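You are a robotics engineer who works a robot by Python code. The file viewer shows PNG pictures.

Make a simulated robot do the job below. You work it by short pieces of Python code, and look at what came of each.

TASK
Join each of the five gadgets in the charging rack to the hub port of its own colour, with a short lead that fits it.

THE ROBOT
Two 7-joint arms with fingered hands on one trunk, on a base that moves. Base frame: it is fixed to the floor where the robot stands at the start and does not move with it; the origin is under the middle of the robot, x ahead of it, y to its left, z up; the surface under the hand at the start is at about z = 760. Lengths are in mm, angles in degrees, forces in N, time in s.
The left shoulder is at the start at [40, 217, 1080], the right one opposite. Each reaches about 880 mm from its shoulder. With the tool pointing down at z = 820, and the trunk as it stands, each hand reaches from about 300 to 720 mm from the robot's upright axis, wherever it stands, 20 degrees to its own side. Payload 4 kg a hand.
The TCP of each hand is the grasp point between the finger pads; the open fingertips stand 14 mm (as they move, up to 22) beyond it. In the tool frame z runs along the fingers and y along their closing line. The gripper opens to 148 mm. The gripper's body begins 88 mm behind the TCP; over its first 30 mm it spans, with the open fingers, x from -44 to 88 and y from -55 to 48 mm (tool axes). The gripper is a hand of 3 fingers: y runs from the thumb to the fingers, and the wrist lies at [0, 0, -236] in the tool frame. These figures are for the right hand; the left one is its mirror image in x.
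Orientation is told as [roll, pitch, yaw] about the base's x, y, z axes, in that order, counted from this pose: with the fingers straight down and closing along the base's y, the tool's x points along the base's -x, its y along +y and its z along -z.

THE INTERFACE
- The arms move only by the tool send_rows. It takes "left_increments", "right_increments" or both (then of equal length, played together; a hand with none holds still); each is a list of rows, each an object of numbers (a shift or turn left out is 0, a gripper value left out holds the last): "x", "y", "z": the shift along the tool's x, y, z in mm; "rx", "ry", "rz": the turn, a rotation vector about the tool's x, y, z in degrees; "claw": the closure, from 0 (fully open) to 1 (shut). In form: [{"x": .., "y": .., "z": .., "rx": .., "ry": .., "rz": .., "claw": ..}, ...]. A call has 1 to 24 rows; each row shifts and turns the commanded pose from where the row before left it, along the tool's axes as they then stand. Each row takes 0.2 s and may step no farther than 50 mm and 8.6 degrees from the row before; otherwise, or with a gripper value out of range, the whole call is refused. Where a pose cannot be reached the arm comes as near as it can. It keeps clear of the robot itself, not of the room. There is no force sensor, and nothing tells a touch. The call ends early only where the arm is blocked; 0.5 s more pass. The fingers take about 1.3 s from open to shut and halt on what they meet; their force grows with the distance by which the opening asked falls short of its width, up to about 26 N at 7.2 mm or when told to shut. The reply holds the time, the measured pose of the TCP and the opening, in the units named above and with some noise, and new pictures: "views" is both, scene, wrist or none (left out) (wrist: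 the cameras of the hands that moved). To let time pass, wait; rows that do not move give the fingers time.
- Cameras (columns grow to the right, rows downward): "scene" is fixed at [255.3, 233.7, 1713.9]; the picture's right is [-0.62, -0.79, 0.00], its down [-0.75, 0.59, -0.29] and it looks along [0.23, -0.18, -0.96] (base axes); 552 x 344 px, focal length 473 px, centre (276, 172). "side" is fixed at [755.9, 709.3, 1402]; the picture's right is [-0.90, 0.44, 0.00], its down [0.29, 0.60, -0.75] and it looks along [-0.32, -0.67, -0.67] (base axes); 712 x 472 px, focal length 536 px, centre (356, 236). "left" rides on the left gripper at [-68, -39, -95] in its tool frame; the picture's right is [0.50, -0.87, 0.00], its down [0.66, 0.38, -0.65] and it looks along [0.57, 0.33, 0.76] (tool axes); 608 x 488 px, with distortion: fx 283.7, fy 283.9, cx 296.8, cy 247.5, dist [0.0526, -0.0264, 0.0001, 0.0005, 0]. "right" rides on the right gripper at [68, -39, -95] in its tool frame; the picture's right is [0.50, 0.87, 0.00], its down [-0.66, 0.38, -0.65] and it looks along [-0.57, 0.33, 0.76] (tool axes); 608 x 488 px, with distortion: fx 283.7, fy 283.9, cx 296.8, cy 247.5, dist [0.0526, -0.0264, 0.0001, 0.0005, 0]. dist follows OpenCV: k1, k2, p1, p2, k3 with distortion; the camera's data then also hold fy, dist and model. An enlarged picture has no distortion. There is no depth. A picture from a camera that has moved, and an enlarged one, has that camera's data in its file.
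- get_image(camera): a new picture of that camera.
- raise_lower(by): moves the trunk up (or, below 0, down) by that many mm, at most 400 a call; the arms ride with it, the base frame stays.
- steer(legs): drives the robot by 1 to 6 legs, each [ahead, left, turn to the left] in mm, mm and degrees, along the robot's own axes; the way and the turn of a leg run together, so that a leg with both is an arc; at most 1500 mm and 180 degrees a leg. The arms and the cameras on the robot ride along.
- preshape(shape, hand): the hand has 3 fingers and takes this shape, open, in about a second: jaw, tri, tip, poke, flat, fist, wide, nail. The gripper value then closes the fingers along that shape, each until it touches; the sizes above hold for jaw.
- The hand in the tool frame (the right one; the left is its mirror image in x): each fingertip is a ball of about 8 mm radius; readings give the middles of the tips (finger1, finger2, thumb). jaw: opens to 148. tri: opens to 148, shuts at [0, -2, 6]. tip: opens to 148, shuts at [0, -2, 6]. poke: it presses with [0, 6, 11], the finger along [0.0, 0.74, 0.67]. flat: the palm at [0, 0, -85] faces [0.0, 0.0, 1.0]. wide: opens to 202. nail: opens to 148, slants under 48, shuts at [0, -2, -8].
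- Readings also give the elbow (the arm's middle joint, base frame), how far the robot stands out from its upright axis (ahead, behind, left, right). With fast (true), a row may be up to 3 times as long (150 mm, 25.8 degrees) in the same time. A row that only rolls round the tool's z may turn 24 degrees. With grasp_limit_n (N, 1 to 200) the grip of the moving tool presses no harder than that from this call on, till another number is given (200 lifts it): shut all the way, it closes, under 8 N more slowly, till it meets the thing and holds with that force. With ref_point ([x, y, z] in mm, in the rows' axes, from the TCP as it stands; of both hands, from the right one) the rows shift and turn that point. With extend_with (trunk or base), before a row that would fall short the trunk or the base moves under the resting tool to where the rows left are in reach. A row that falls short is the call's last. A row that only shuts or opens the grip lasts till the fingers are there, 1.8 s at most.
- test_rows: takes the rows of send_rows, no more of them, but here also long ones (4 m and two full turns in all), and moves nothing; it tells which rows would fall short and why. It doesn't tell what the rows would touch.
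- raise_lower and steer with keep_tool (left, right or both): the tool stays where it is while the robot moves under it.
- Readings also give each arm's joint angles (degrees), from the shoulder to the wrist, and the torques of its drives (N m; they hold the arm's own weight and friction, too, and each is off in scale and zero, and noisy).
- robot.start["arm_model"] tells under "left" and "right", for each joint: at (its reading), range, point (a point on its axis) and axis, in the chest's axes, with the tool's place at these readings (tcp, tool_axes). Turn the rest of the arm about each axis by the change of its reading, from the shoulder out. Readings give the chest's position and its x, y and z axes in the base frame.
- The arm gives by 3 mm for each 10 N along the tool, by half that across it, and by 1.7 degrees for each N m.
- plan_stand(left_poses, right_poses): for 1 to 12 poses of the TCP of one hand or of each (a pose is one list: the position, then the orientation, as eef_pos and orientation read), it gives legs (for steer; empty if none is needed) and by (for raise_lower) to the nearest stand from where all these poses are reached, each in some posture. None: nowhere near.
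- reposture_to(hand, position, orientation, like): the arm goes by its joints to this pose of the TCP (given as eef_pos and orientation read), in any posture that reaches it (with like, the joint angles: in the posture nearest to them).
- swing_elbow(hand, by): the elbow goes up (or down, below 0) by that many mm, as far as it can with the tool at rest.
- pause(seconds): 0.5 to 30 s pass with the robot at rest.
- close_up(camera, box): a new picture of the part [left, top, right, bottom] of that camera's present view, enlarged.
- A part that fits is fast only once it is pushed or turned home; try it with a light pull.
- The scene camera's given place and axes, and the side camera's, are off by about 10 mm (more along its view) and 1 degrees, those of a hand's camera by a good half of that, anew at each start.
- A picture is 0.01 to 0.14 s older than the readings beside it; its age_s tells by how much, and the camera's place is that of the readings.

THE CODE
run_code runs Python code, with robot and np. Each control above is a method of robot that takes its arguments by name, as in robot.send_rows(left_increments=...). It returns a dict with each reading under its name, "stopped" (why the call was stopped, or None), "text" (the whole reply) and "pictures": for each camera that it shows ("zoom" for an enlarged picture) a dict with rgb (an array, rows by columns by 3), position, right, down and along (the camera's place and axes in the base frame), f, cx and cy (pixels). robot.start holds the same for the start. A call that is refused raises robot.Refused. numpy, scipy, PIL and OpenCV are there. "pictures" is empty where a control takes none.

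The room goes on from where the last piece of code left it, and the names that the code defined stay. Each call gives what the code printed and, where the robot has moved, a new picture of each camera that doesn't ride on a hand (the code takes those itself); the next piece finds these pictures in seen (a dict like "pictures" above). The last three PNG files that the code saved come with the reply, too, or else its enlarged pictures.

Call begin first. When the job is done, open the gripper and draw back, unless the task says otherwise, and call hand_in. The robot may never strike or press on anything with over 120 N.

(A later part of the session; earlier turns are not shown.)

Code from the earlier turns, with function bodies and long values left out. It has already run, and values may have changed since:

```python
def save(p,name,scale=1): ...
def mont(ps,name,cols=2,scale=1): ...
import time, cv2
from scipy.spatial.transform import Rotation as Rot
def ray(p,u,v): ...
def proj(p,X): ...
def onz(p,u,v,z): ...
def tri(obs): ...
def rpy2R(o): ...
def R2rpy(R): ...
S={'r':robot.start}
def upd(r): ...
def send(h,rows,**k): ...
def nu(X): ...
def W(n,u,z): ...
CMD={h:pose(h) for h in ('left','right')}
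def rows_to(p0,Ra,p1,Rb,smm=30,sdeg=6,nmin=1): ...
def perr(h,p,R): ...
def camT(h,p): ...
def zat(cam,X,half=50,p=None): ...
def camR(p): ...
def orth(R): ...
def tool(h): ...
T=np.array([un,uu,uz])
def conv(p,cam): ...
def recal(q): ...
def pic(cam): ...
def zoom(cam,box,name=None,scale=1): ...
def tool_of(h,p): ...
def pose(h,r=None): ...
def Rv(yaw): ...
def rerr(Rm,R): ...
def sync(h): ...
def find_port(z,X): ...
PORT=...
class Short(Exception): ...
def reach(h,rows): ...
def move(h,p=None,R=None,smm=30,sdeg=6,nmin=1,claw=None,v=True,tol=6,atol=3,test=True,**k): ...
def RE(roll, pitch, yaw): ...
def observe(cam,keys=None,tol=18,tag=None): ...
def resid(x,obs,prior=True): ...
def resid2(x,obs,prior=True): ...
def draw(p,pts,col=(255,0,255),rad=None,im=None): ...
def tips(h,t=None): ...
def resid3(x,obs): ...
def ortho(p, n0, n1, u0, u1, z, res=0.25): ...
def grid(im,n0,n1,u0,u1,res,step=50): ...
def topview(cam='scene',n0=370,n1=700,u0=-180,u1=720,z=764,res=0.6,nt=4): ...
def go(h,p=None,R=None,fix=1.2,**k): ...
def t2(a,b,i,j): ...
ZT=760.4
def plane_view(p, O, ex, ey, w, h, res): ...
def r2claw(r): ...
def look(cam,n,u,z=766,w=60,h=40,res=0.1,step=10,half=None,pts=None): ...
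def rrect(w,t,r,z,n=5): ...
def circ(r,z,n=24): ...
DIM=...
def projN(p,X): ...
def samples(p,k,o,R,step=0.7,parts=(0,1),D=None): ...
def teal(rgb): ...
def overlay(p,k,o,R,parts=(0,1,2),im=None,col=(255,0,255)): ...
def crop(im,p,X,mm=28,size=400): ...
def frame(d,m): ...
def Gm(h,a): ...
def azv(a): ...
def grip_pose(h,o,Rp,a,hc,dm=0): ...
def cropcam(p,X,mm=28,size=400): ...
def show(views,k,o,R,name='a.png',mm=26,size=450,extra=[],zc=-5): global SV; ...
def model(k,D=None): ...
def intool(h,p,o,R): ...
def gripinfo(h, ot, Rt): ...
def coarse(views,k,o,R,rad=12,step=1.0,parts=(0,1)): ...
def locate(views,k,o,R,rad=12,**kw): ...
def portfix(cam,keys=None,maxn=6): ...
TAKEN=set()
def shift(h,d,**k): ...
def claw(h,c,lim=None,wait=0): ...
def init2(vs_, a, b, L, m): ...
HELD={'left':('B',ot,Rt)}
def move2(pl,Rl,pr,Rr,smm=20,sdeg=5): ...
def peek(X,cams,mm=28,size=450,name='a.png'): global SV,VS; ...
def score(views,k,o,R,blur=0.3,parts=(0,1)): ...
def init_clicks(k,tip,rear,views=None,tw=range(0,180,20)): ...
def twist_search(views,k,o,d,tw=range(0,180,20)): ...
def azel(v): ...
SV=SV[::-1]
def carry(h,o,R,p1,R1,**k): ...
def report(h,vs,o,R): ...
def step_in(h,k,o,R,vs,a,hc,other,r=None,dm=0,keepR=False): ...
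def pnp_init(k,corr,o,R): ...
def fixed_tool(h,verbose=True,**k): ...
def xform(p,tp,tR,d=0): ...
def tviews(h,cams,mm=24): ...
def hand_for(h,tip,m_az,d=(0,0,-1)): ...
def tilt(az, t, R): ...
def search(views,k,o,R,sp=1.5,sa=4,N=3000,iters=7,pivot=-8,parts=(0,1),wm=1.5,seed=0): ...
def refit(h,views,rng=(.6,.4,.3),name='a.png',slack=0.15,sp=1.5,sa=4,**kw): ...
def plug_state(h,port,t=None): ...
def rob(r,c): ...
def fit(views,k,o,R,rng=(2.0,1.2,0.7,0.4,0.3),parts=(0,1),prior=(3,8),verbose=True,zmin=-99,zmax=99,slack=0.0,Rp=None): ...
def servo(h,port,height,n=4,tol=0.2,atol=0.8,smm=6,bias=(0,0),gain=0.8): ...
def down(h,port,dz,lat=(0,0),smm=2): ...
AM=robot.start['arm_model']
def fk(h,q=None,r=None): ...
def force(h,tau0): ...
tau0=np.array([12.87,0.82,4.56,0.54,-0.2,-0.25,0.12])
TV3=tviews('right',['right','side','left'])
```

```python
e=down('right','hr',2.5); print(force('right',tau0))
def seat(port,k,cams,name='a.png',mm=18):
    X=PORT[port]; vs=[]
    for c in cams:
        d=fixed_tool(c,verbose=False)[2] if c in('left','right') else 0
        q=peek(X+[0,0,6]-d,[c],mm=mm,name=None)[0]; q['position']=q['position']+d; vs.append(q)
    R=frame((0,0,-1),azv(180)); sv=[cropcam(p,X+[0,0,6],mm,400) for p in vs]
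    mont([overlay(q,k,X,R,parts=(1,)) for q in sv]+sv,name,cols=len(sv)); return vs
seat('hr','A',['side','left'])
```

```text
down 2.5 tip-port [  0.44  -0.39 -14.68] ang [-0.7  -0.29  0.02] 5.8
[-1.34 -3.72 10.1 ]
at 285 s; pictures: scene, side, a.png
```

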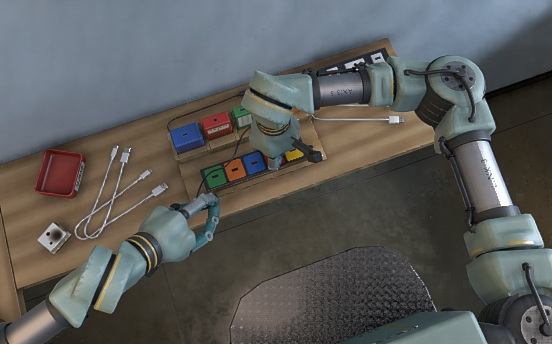

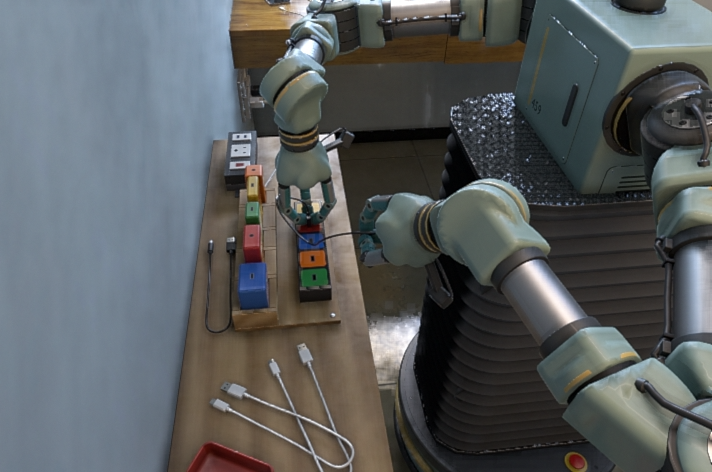

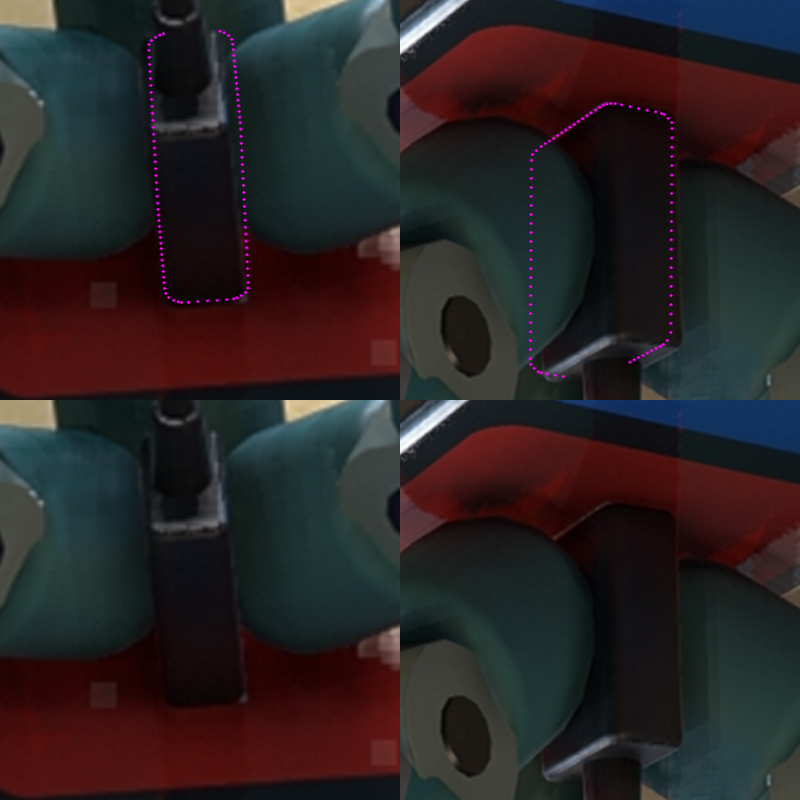

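```python
TAKEN.add('hr')
e=down('right','hr',-4); print(force('right',tau0))
e=down('right','hr',-2); print(force('right',tau0))
e=down('right','hr',-1.5); print(force('right',tau0))
seat('hr','A',['side','left'])
```

```text
down -4 tip-port [  0.37  -0.32 -14.34] ang [-0.78 -0.22  0.03] 5.8
[-0.99 -3.62  4.24]
down -2 tip-port [ -0.03  -0.48 -13.82] ang [-0.79 -0.16  0.22] 5.8
[ 0.04 -0.96 -0.02]
down -1.5 tip-port [ -0.17  -0.34 -13.55] ang [-0.85 -0.08  0.18] 5.7
[-0.21 -2.11 -3.79]
at 288 s; pictures: scene, side, a.png
```

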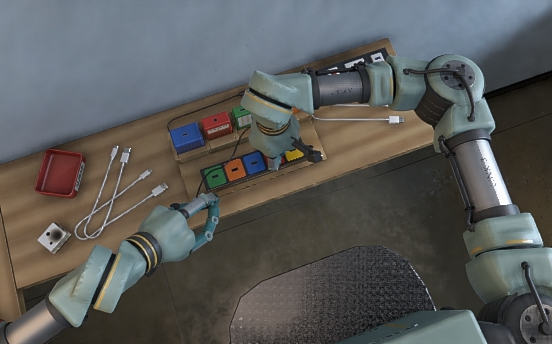

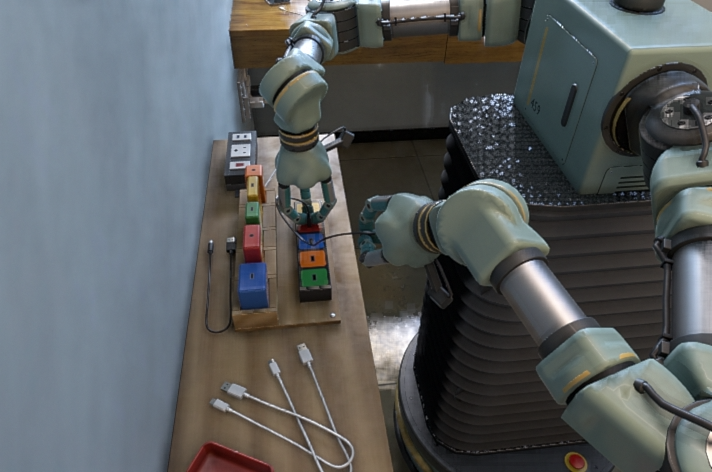

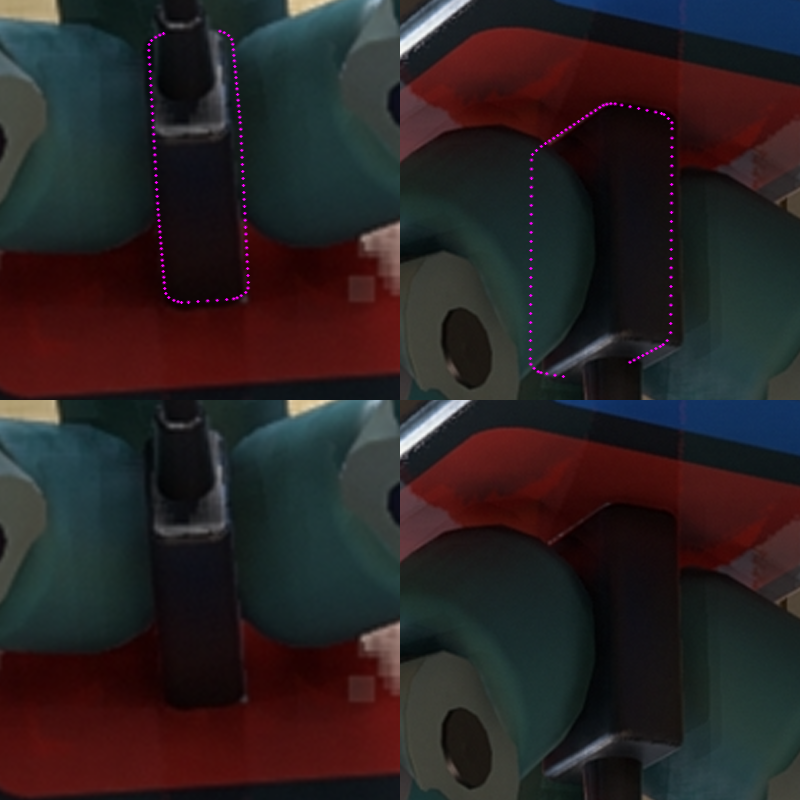

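```python
e=down('right','hr',6); print(force('right',tau0))
e=down('right','hr',-3); print(force('right',tau0))
claw('right',r2claw(24)); del HELD['right']
sync('right'); move('right',CMD['right'][0]+[0,0,45],smm=8)
a=zat('side',PORT['hr']+[0,0,50],half=90)
move('right',CMD['right'][0]+[-10,-30,70],smm=12)
b=zat('side',PORT['hr']+[0,0,50],half=90)
mont([a,b],'a.png')
```

```text
down 6 tip-port [ -0.17  -0.58 -14.19] ang [-0.68 -0.21  0.22] 5.8
[-0.97 -1.92  4.7 ]
down -3 tip-port [ -0.3   -0.67 -14.03] ang [-0.7  -0.19  0.2 ] 5.7
[ 0.2  -1.25  1.96]
right width 34.2 [[20.8, 11.1, 6.2], [-19.8, 12.4, 4.6], [-0.2, -25.2, 6.4]]
right at [467.33 195.61 856.88] err [-1.37  1.73 -0.12] [0.04 0.14 0.1 ] j [87.4, 17.1, -84.3, 97.3, -130.1, 119.5, 126.3]
right at [457.15 164.84 925.17] err [-1.55  0.97 -1.84] [0.02 0.14 0.1 ] j [95.1, 21.6, -82.0, 101.0, -124.9, 125.0, 123.5]
at 296 s; pictures: scene, side, a.png
```

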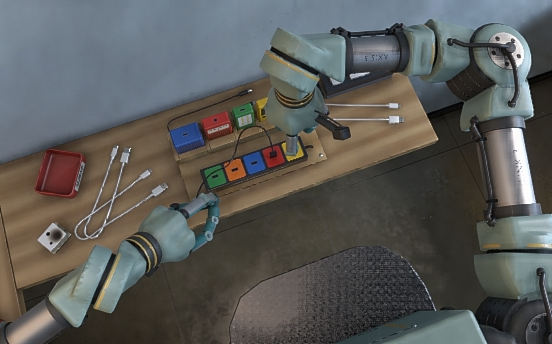

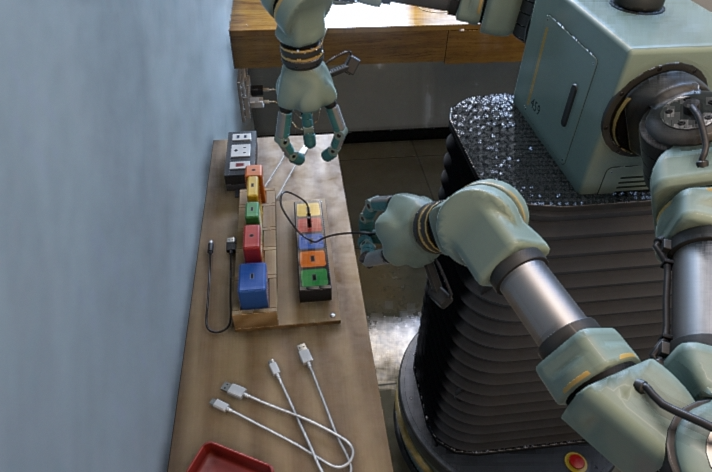

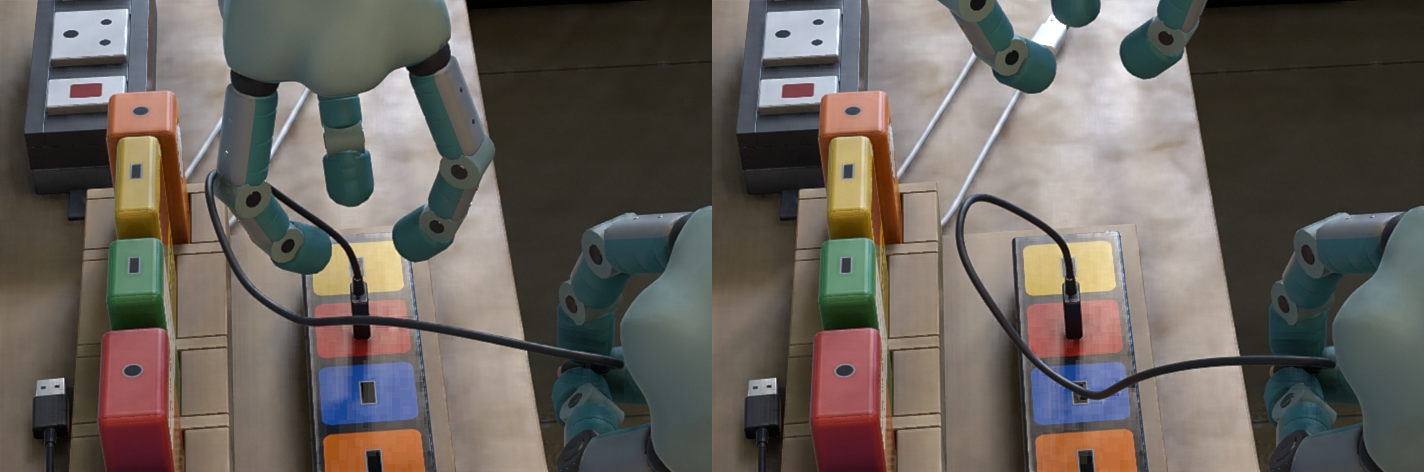

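```python
s_=pic('scene')
z=zoom('scene',[420,60,552,142]); save(z,'a.png')
a=pic('side'); b=pic('scene'); c=pic('right')
def wallview(p,n,u0=-100,u1=500,z0=770,z1=1000,res=1.0):
    U,Z=np.meshgrid(np.arange(u1,u0,-res),np.arange(z1,z0,-res)); X=np.stack([np.full_like(U,n),U,Z],-1)-p['position']; c=X@camR(p)
    return cv2.remap(np.ascontiguousarray(p['rgb']),(p['cx']+p['f']*c[...,0]/c[...,2]).astype('float32'),(p['cy']+p['f']*c[...,1]/c[...,2]).astype('float32'),cv2.INTER_LINEAR)
def bp(im):
    g=im.astype('float32').mean(2); return cv2.GaussianBlur(g,(0,0),3)-cv2.GaussianBlur(g,(0,0),14)
for n in range(650,720,5):
    A=bp(wallview(a,n,330,620,800,980));B=bp(wallview(b,n,330,620,800,980))
    A=A[20:-20,20:-20];B=B[20:-20,20:-20]; print(n,round(float((A*B).sum()/np.sqrt((A*A).sum()*(B*B).sum())),2),end='; ')
mont([wallview(a,670,330,620,800,980),wallview(b,670,330,620,800,980)],'b.png',scale=1.5)
ZW=z
```

```text
650 0.5; 655 0.46; 660 0.21; 665 0.2; 670 0.06; 675 0.0; 680 0.03; 685 0.04; 690 0.03; 695 0.01; 700 0.0; 705 0.07; 710 0.13; 715 0.1;
at 296 s; pictures: a.png, b.png
```

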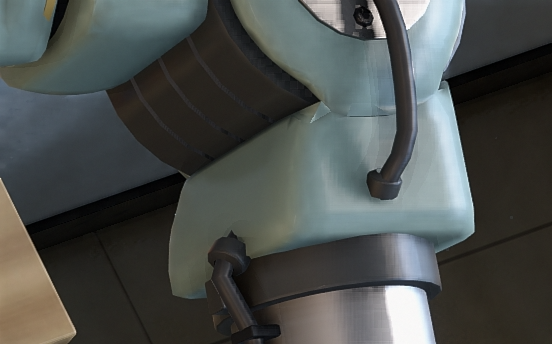

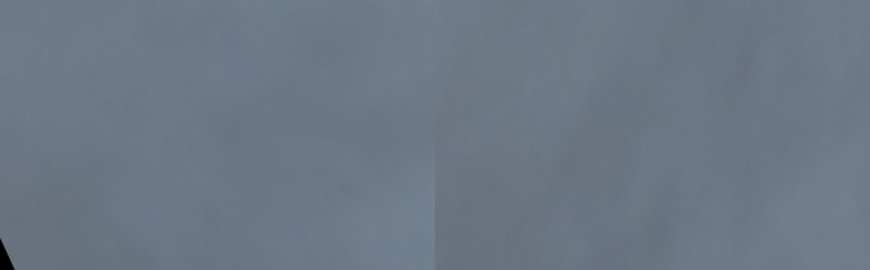

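```python
print(onz(ZW,100,232,0),onz(ZW,500,84,0),onz(ZW,40,252,0))
for n in range(660,900,10):
    A=bp(wallview(a,n,250,520,880,1040));B=bp(wallview(b,n,250,520,880,1040))
    A=A[20:-20,20:-20];B=B[20:-20,20:-20]; print(n,round(float((A*B).sum()/np.sqrt((A*A).sum()*(B*B).sum()+1e-9)),2),end='; ')
# the far bench meets the wall here
print([ (n,onz(a,231,38,zz).round()) for n,zz in (('z760',760),('z900',900))])
print(onz(a,251,131,0))
```

```text
[ 650.98 -575.1     0.  ] [  658.73 -1005.27     0.  ] [ 651.87 -513.26    0.  ]
660 0.07; 670 0.13; 680 -0.05; 690 -0.03; 700 0.05; 710 0.1; 720 -0.02; 730 0.14; 740 0.05; 750 0.09; 760 -0.01; 770 -0.04; 780 0.03; 790 0.0; 800 -0.01; 810 0.0; 820 0.0; 830 0.0; 840 0.0; 850 -0.01; 860 -0.01; 870 0.02; 880 0.0; 890 0.0; [('z760', array([ 652., -726.,  760.])), ('z900', array([ 615., -370.,  900.]))]
[  694.03 -1469.84     0.  ]
at 296 s; pictures: none, as the robot has not moved
```

```python
claw('right',r2claw(45))
go('right',(445,100,940),tilt(60,35,Rv(30)),smm=15,fix=5)
go('left',(440,340,960),tilt(-62,10,Rv(100)),smm=12,fix=5)
go('left',(490,320,960),Rv(30),smm=12,fix=5)
go('left',(500,310,950),Rv(-30),smm=12,fix=5)
go('left',(552,291,925),Rv(-30),smm=12,fix=2)
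TV=tviews('left',['left','side','right'])
refit('left',TV)
```

```text
right width 73.6 [[38.3, 21.7, 5.5], [-38.8, 21.4, 7.0], [0.5, -44.5, 6.1]]
right at [448.45  98.3  939.81] err [ 3.45 -1.7  -0.19] [ 0.02  0.05 -0.11] j [75.0, 51.8, -58.3, 128.6, -121.4, 92.1, 107.1]
left at [439.51 341.42 959.36] err [-0.49  1.42 -0.64] [-0.4   0.12 -0.07] j [104.5, 37.9, -86.8, 116.1, -109.7, 103.6, 56.8]
left at [490.87 317.17 960.3 ] err [ 0.87 -2.83  0.3 ] [ 0.09  0.   -0.12] j [111.6, 24.8, -99.9, 96.6, -104.5, 105.7, -24.0]
left at [499.61 310.75 950.87] err [-0.39  0.75  0.87] [ 0.08 -0.18 -0.01] j [112.7, 22.9, -103.9, 94.7, -101.2, 101.0, -83.1]
left at [552.09 290.84 923.05] err [ 0.09 -0.16 -1.95] [-0.02 -0.33 -0.07] j [108.6, 16.4, -106.0, 80.3, -101.6, 99.5, -90.4]
left fix [-0.93  0.87  0.88] ['gg', 'gr', 'hb', 'ho'] [0.06 0.04 0.15]
right fix [ 0.35 -0.69  0.2 ] ['hy', 'gy', 'hb', 'ho', 'gr', 'gb'] [0.05 0.09 0.06]
search [-1.24 -2.4   0.66 -1.42  2.18  0.  ] 3.2
fit n [17, 29, 61] inl [0.94, 0.83, 0.92] sd [0.1  0.11 0.12 0.58 0.71 0.12] moved [-0.1  -0.09 -0.38] [ 0.01  0.45 -0.04] ('off', [[-0.0, 0.0, 0.0], [-0.0, 0.0, -0.0]])
left held [ 1.98 -1.66 21.13] axis [-0.03  0.1   0.99] m [149.8  -4.7] tip [ 1.64 -0.64 31.07]
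at 312 s; pictures: scene, side, a.png
```

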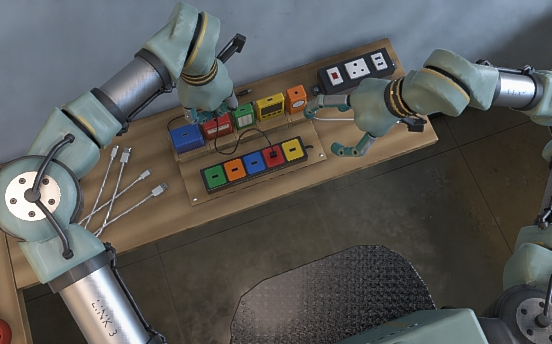

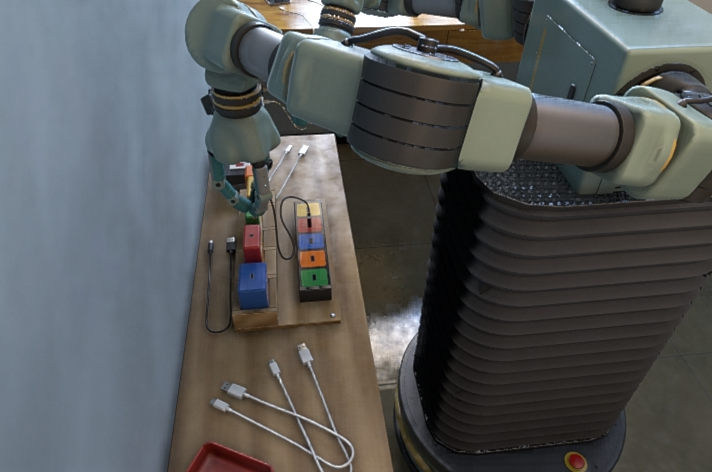

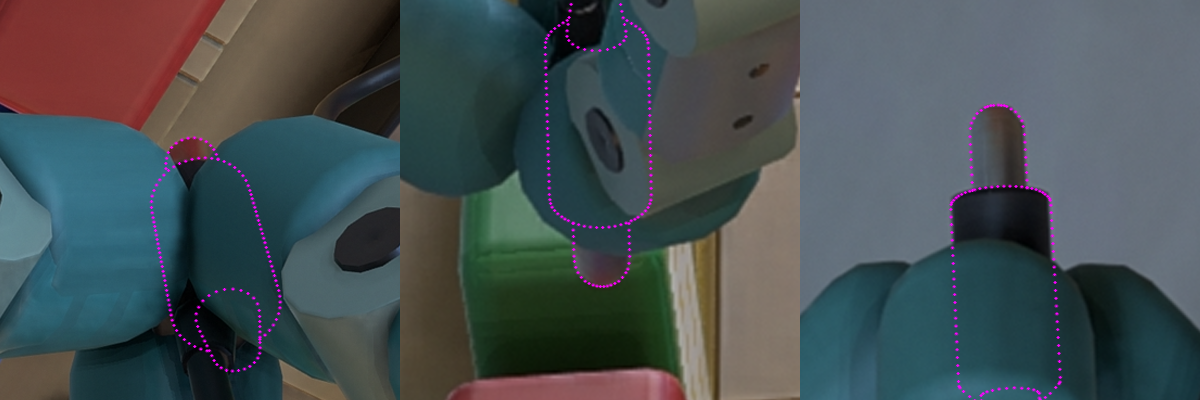

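```python
k,ot,Rt=HELD['left']
o2,R2=search(TV,'B',ot,Rt,sp=0.7,sa=5,parts=(0,1,2),pivot=6)
o2,R2=fit(TV,'B',o2,R2,rng=(.6,.4,.3),parts=(0,1,2),slack=0.15); print(o2,R2[:,2])
show(TV,'B',o2,R2,mm=22,size=450,zc=-8); mont(SV,'b.png',cols=3)
```

```text
search [-0.12 -0.16  0.2  -2.81  5.3   0.  ] 2.5
fit n [13, 35, 50] inl [0.85, 0.8, 0.78] sd [0.09 0.1  0.12 0.39 0.34 0.13] moved [ 0.03 -0.07 -0.19] [-0.9  -0.81  0.14] ('off', [[-0.0, 0.0, 0.0], [0.0, 0.0, -0.0]])
[ 2.05 -2.51 21.26] [-0.04  0.22  0.97]
at 312 s; pictures: a.png, b.png
```

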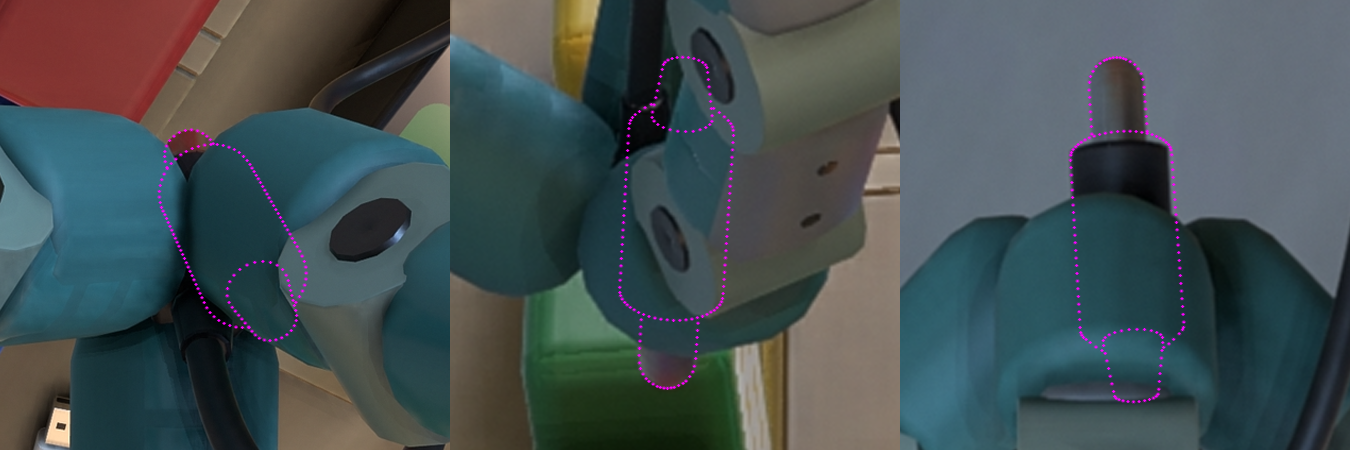

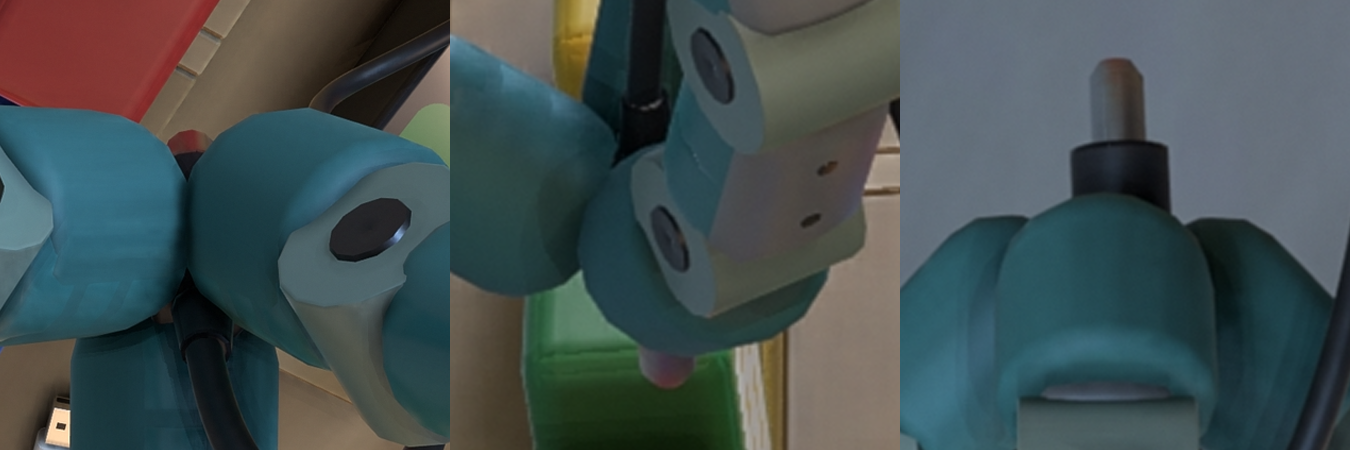

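```python
X1,e1=tri([(SV[0],188,152),(SV[1],217,361),(SV[2],217,86)]); X2,e2=tri([(SV[0],206,347),(SV[1],195,101)]); print(X1,e1,X2,e2,np.linalg.norm(X1-X2))
DIM['B']['ml']=9.0
d=(X1-X2)/np.linalg.norm(X1-X2); R2=frame(d,Rt[:,1]); o2=X1-d*(9-2.75)
o2,R2=fit(TV,'B',o2,R2,rng=(.5,.4,.3),parts=(0,1,2),slack=0.15,prior=(1,0.5)); print(o2,R2[:,2])
HELD['left']=('B',o2,R2)
show(TV,'B',o2,R2,mm=22,size=400,zc=-8)
servo('left','gr',8,n=3,tol=0.4)
servo('left','gr',2.5,n=3,tol=0.4)
TV=tviews('left',['left','side','right']); show(TV,*HELD['left'],mm=20,size=400,zc=0,name='b.png')
```

```text
[ 1.66 -0.88 28.39] [0.32, 0.11, 0.28] [ 2.71 -1.62 -3.88] [0.01, 0.01] 32.29128953685835
fit n [23, 39, 54] inl [0.74, 0.77, 0.52] sd [0.08 0.09 0.12 0.27 0.28 0.1 ] moved [ 0.07  0.01 -0.05] [ 0.03 -0.04  0.  ] ('off', [[-0.0, 0.0, 0.0], [-0.0, 0.0, 0.0]])
[ 1.94 -1.01 22.09] [-0.03  0.02  1.  ]
 tip-port [-8.51  2.   34.05] ang [ 0.14 -2.62  0.  ]
 tip-port [ 0.14 -0.64  8.69] ang [-0.1   0.49  0.  ]
 tip-port [-0.27  0.35  8.22] ang [-0.18  0.33  0.  ]
 tip-port [0.02 0.46 7.76] ang [-0.18  0.34  0.  ]
 tip-port [0.01 0.46 7.76] ang [-0.18  0.34  0.  ]
 tip-port [ 0.12 -0.52  2.17] ang [-0.09  0.41  0.  ]
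 tip-port [-0.04 -0.46  2.06] ang [-0.12  0.43  0.  ]
 tip-port [-0.43  0.39  2.97] ang [-0.21  0.31  0.  ]
left fix [-1.74  0.94  0.49] ['hy', 'ho'] [0.1  0.04 0.14]
right fix [ 0.43 -0.68  0.14] ['hy', 'gy', 'hb', 'ho'] [0.06 0.1  0.08]
at 318 s; pictures: scene, side, a.png, b.png
```

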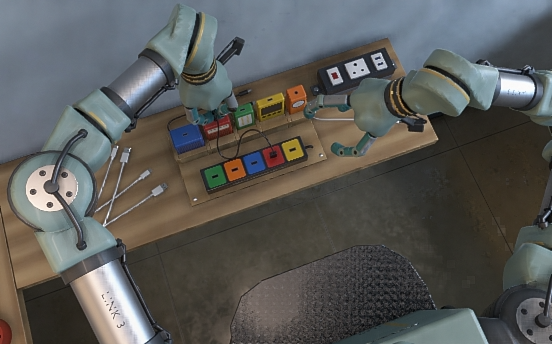

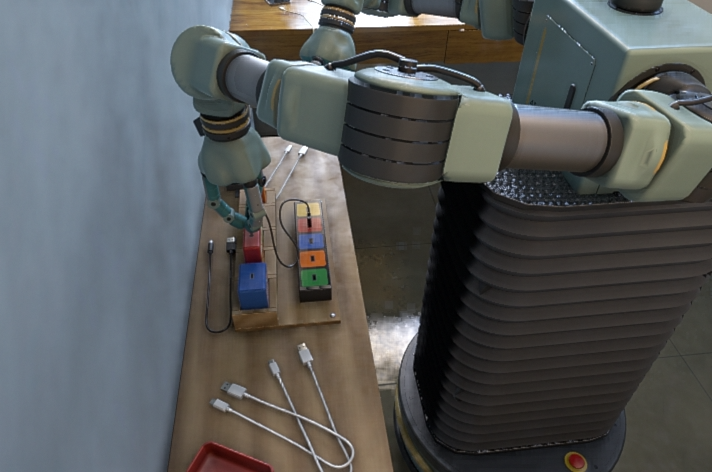

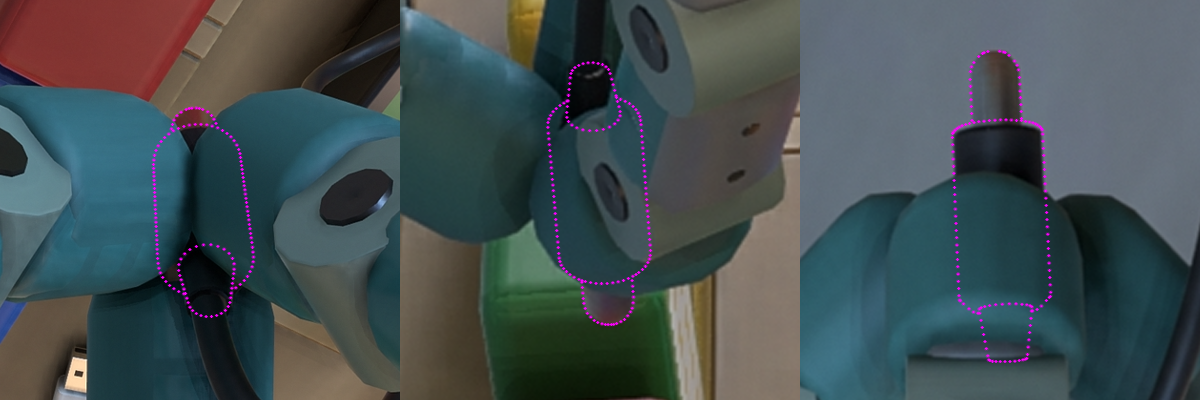

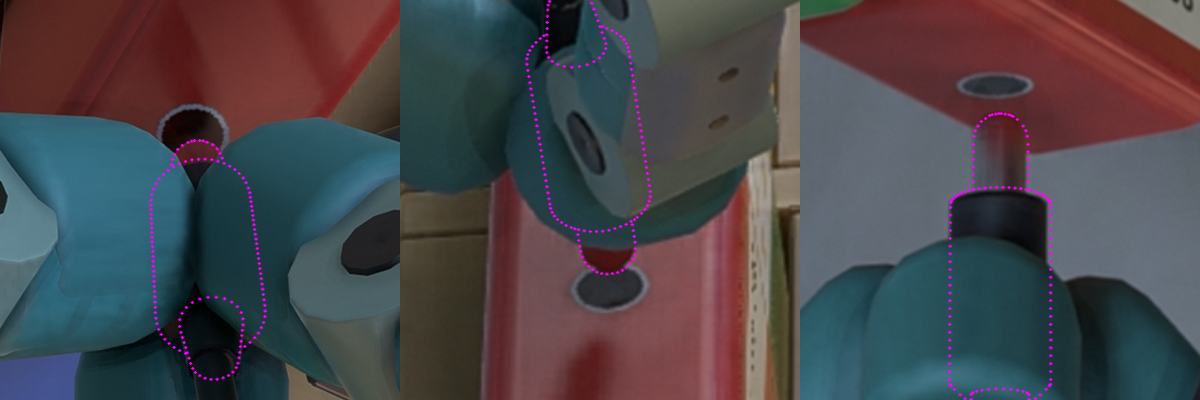

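```python
def insert(h,port,steps,fmax=14,tau=None,gain=0.5):
    global tau0
    e=plug_state(h,port)[0]; L=DIM[HELD[h][0]]['ml']
    for i,dz in enumerate(steps):
        lat=np.clip(-e[:2]*gain,-0.5,0.5)
        e=down(h,port,dz,lat=lat)
        if i==0 and tau is None: tau0=np.array(S['r'][h+'_joint torques'])
        F=force(h,tau0); print('   F',F)
        if F[2]>fmax: break
    return e
e=insert('left','gr',[2.5,2.5,2.5,2.5])
TV=tviews('left',['left','side','right']); show(TV,*HELD['left'],mm=20,size=400,zc=0,name='b.png')
```

```text
down 2.5 tip-port [ 0.8   0.39 -0.24] ang [-0.19  0.37  0.  ] 4.9
   F [-0. -0. -0.]
down 2.5 tip-port [-0.08  0.76 -1.95] ang [-0.27  0.35  0.  ] 4.9
   F [ 0.08 -0.58  1.38]
down 2.5 tip-port [-0.22 -0.15 -3.59] ang [-0.18  0.3   0.  ] 5.5
   F [0.56 0.13 4.64]
down 2.5 tip-port [ 0.04  0.03 -4.91] ang [-0.16  0.37  0.  ] 5.4
   F [ 0.16 -0.    5.8 ]
left fix [0.74 0.06 0.1 ] ['gb', 'hy', 'ho'] [0.05 0.04 0.08]
right fix [ 0.4  -0.6   0.12] ['hy', 'gy', 'hb', 'ho'] [0.06 0.1  0.08]
at 322 s; pictures: scene, side, b.png
```

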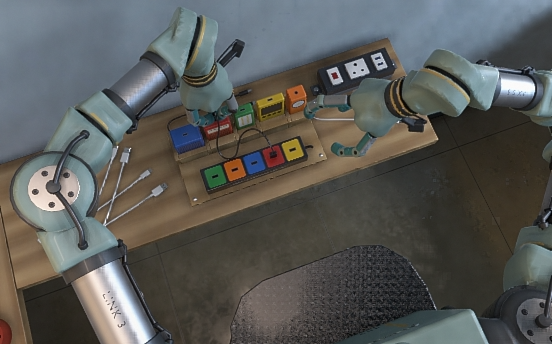

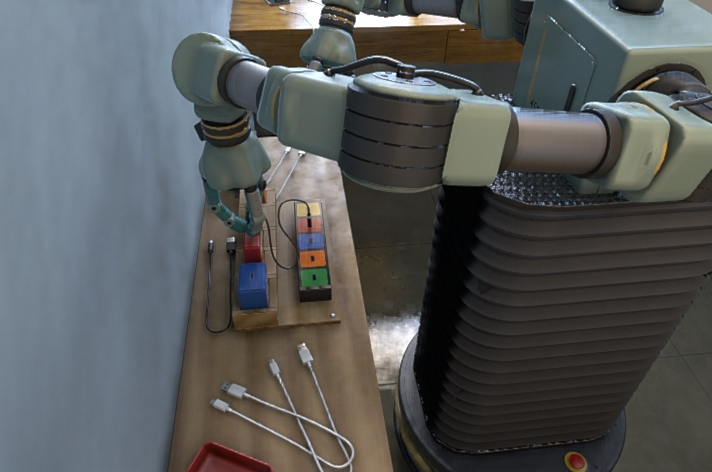

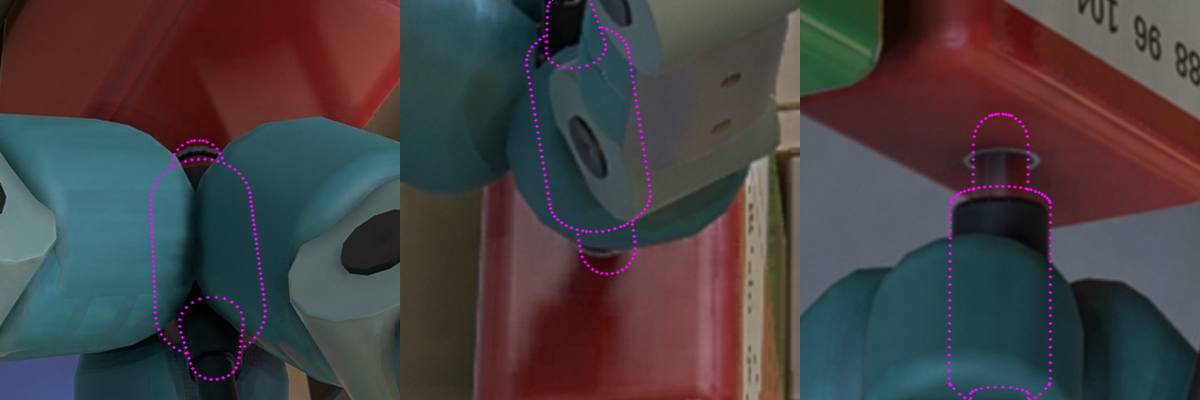

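```python
claw('left',1.0,26,wait=2)
e=insert('left','gr',[2.5,2.5,2.5,2],tau=1,fmax=12)
seat('gr','B',['right'])
```

```text
left width 5.8 [[-6.1, 4.0, 4.5], [8.0, 4.7, 4.9], [-0.2, -8.1, 4.0]]
down 2.5 tip-port [ 0.33 -0.14 -6.41] ang [-0.18  0.41  0.  ] 5.8
   F [0.43 0.89 7.95]
down 2.5 tip-port [ 0.06  0.17 -7.49] ang [-0.3   0.26  0.  ] 5.9
   F [ 0.63 -0.2  10.47]
down 2.5 tip-port [ -0.2   -0.08 -10.96] ang [-0.18  0.29  0.  ] 5.8
   F [0.61 0.33 7.78]
down 2 tip-port [  0.13  -0.31 -11.34] ang [-0.17  0.3   0.  ] 5.9
   F [-0.    1.43  9.52]
at 327 s; pictures: scene, side, a.png
```

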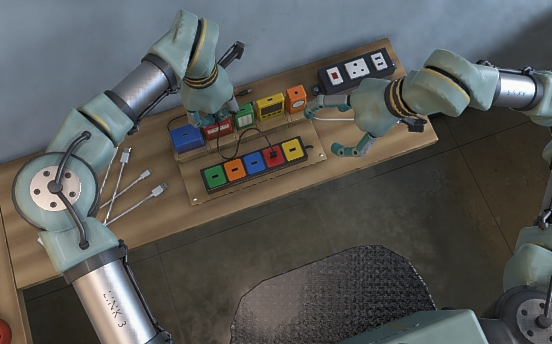

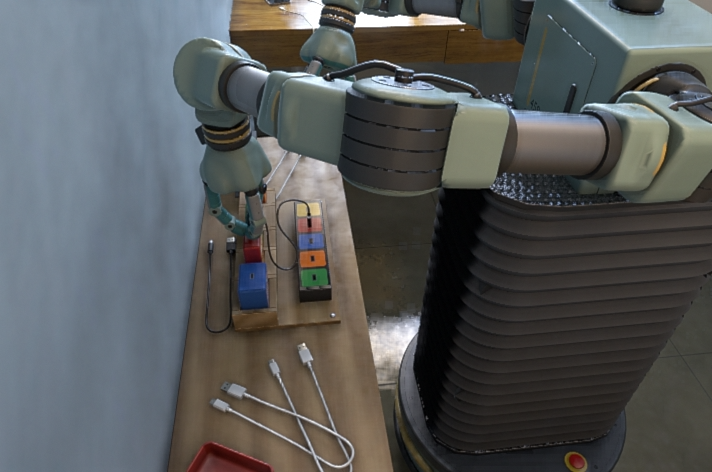

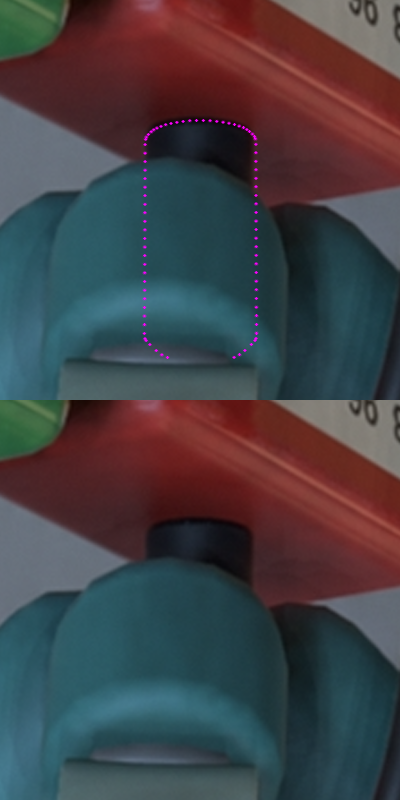

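```python
TAKEN.add('gr')
def release(h,port,r=22,up=45):
    e=down(h,port,1.5); F=force(h,tau0); print(F)
    e=down(h,port,-min(6,max(2,0.45*F[2]))); print(force(h,tau0))
    claw(h,r2claw(r)); HELD.pop(h); TAKEN.add(port)
    sync(h); move(h,CMD[h][0]+[0,0,up],smm=8)
release('left','gr')
go('left',(520,330,1010),Rv(-30),fix=5,smm=12)
go('left',(450,480,1040),Rv(60),fix=5)
mont([zat('side',(510,250,850),half=110),zat('scene',(510,250,850),half=90),pic('right'),zat('right',PORT['gr'],half=60)],'b.png')
```

```text
down 1.5 tip-port [  0.15  -0.16 -11.66] ang [-0.24  0.19  0.  ] 6.3
[-0.07  0.25 12.81]
down -5.763740503523282 tip-port [  0.16  -0.15 -11.09] ang [-0.15  0.44  0.  ] 6.1
[-0.32  1.03  3.67]
left width 28.2 [[-19.2, 11.4, 6.1], [19.4, 10.9, 6.2], [0.3, -22.1, 5.8]]
left at [561.83 289.8  921.85] err [1.35 0.49 0.2 ] [ 0.06 -0.08  0.02] j [107.9, 14.1, -107.0, 73.4, -99.2, 101.9, -96.4]
left at [ 519.64  330.5  1009.57] err [-0.36  0.5  -0.43] [-0.13  0.03 -0.01] j [118.9, 22.4, -105.5, 85.6, -97.6, 107.3, -95.1]
left at [ 449.4   479.97 1040.06] err [-0.6  -0.03  0.06] [ 0.35 -0.26 -0.17] j [127.1, 46.6, -106.0, 103.7, -103.3, 117.7, -14.9]
at 339 s; pictures: scene, side, b.png
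```

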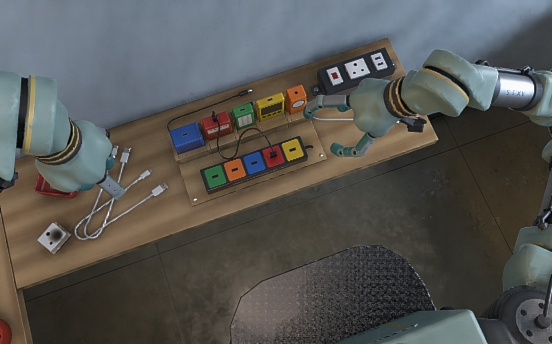

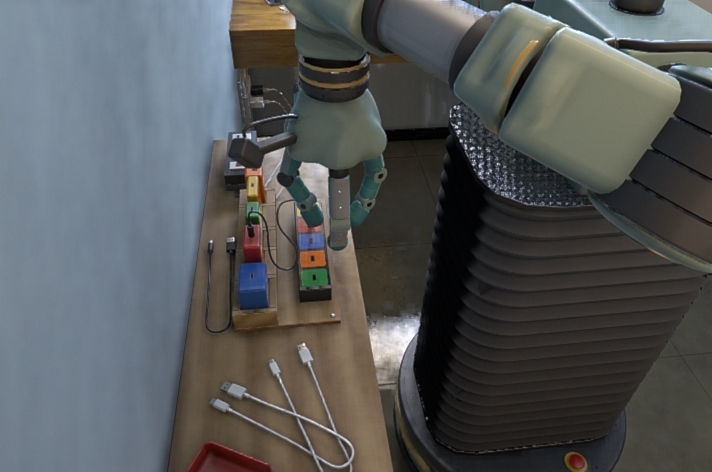

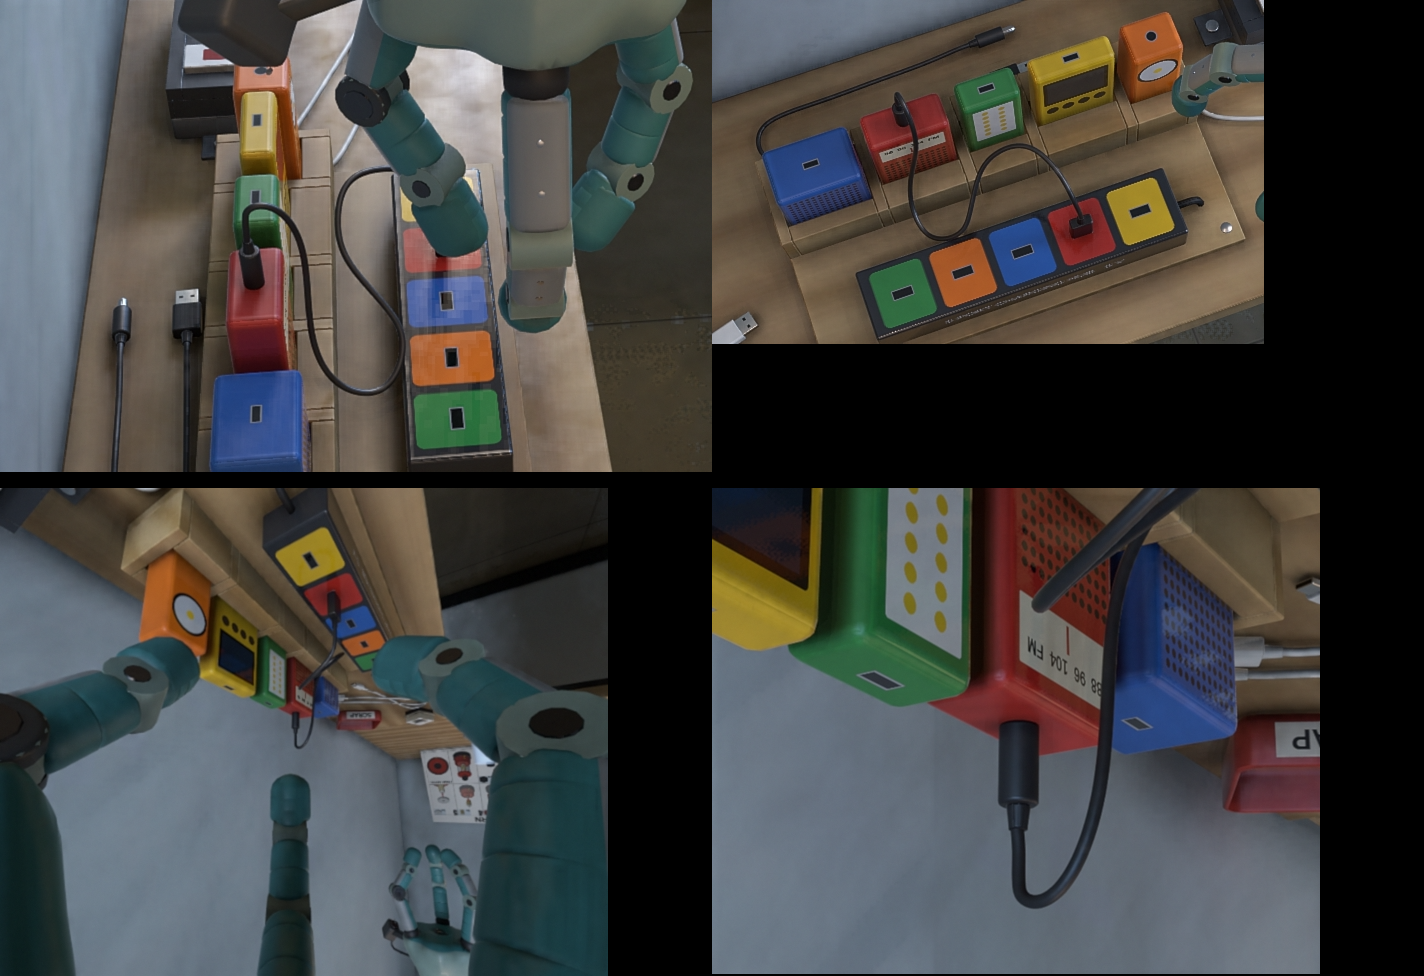

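```python
go('right',(430,20,1000),Rv(20),fix=8,v=False)
go('left',(330,640,1080),Rv(90),fix=8,v=False)
a=look('scene',590,500,766,w=90,h=70,res=0.15); b=look('scene',480,575,763,w=130,h=110,res=0.22)
mont([a,b],'a.png')
def table_plug(k,n,u,az,cams=('scene','side'),name=None):
    D=DIM[k]; R=frame(azv(az),[0,0,1]); o=np.array([n,u,ZT+D['bt']/2])+R[:,2]*D['bl']/2
    vs=peek(o,list(cams),name=None,mm=30); o,R=search(vs,k,o,R,sp=1.5,sa=4); o,R=fit(vs,k,o,R,rng=(.8,.5,.4),slack=0.7)
    c=o-R[:,2]*D['bl']/2; print(k,'body centre',c,'d',azel(R[:,2]),'m',azel(R[:,1]))
    if name: show(vs,k,o,R,name=name,size=300)
    return o,R
oA,RA=table_plug('A',585,494,-29,name='b.png'); oC,RC=table_plug('C',603,513,-31,name='c.png')
```

```text
search [ 0.84  0.49 -2.37 -1.06 -0.71  1.71] 7.1
fit n [158, 151] inl [0.72, 0.8] sd [0.37 0.17 0.83 1.05 0.73 0.23] moved [-0.02 -0.23 -0.63] [-1.29  2.49 -0.46] ('off', [[0.1, -0.1, 0.0]])
A body centre [583.37 495.74 764.24] d [-30.2  -0.5] m [24.4 89.2]
search [ 1.08  0.44 -0.42  0.08 -1.41  3.5 ] 7.4
fit n [98, 94] inl [0.61, 0.83] sd [0.4  0.2  0.85 1.67 1.36 0.36] moved [-0.12 -0.11 -0.76] [ 6.46 -3.9  -0.23] ('off', [[0.2, -0.1, 0.0]])
C body centre [603.1  514.09 763.11] d [-32.6  -0.3] m [-121.   79.]
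at 343 s; pictures: scene, side, a.png, b.png, c.png
```

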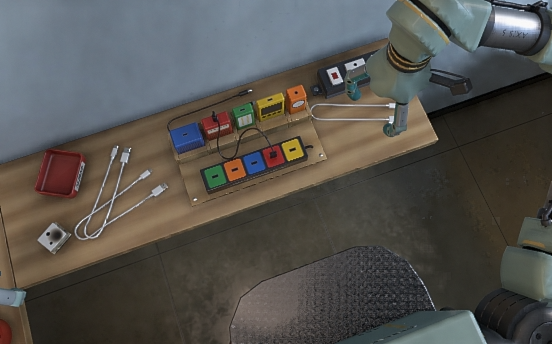

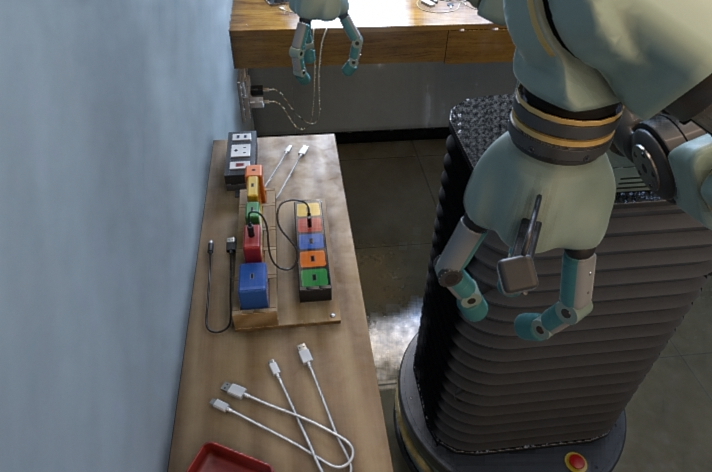

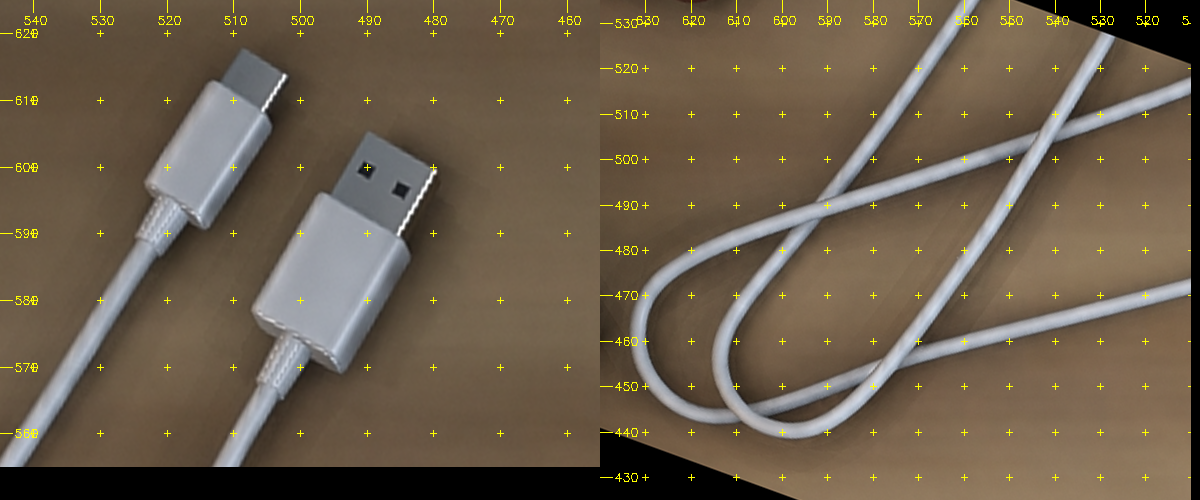

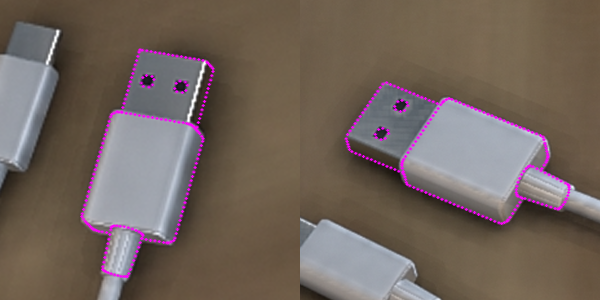

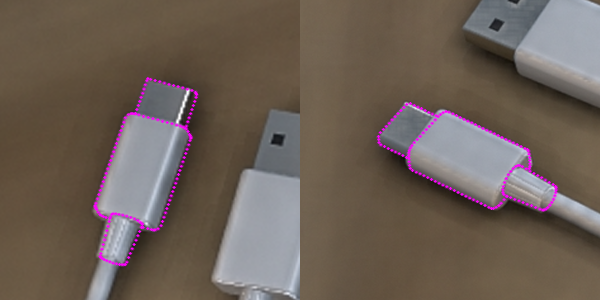

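```python
claw('left',r2claw(50))
go('left',(480,540,860),Rv(120),fix=8,v=False)
ims=[]
for X in [(490,592,765),(505,542,765),(455,575,765),(445,608,765)]:
    ims.append(cropcam(peek(X,['left'],name=None)[0],X,16,300)['rgb'])
mont(ims,'a.png',cols=4)
save(look('left',480,580,764,w=130,h=110,res=0.16),'b.png')
```

```text
left width 83.5 [[-43.2, 24.8, 5.8], [42.4, 25.2, 5.1], [-0.5, -48.6, 5.4]]
at 347 s; pictures: scene, side, a.png, b.png
```

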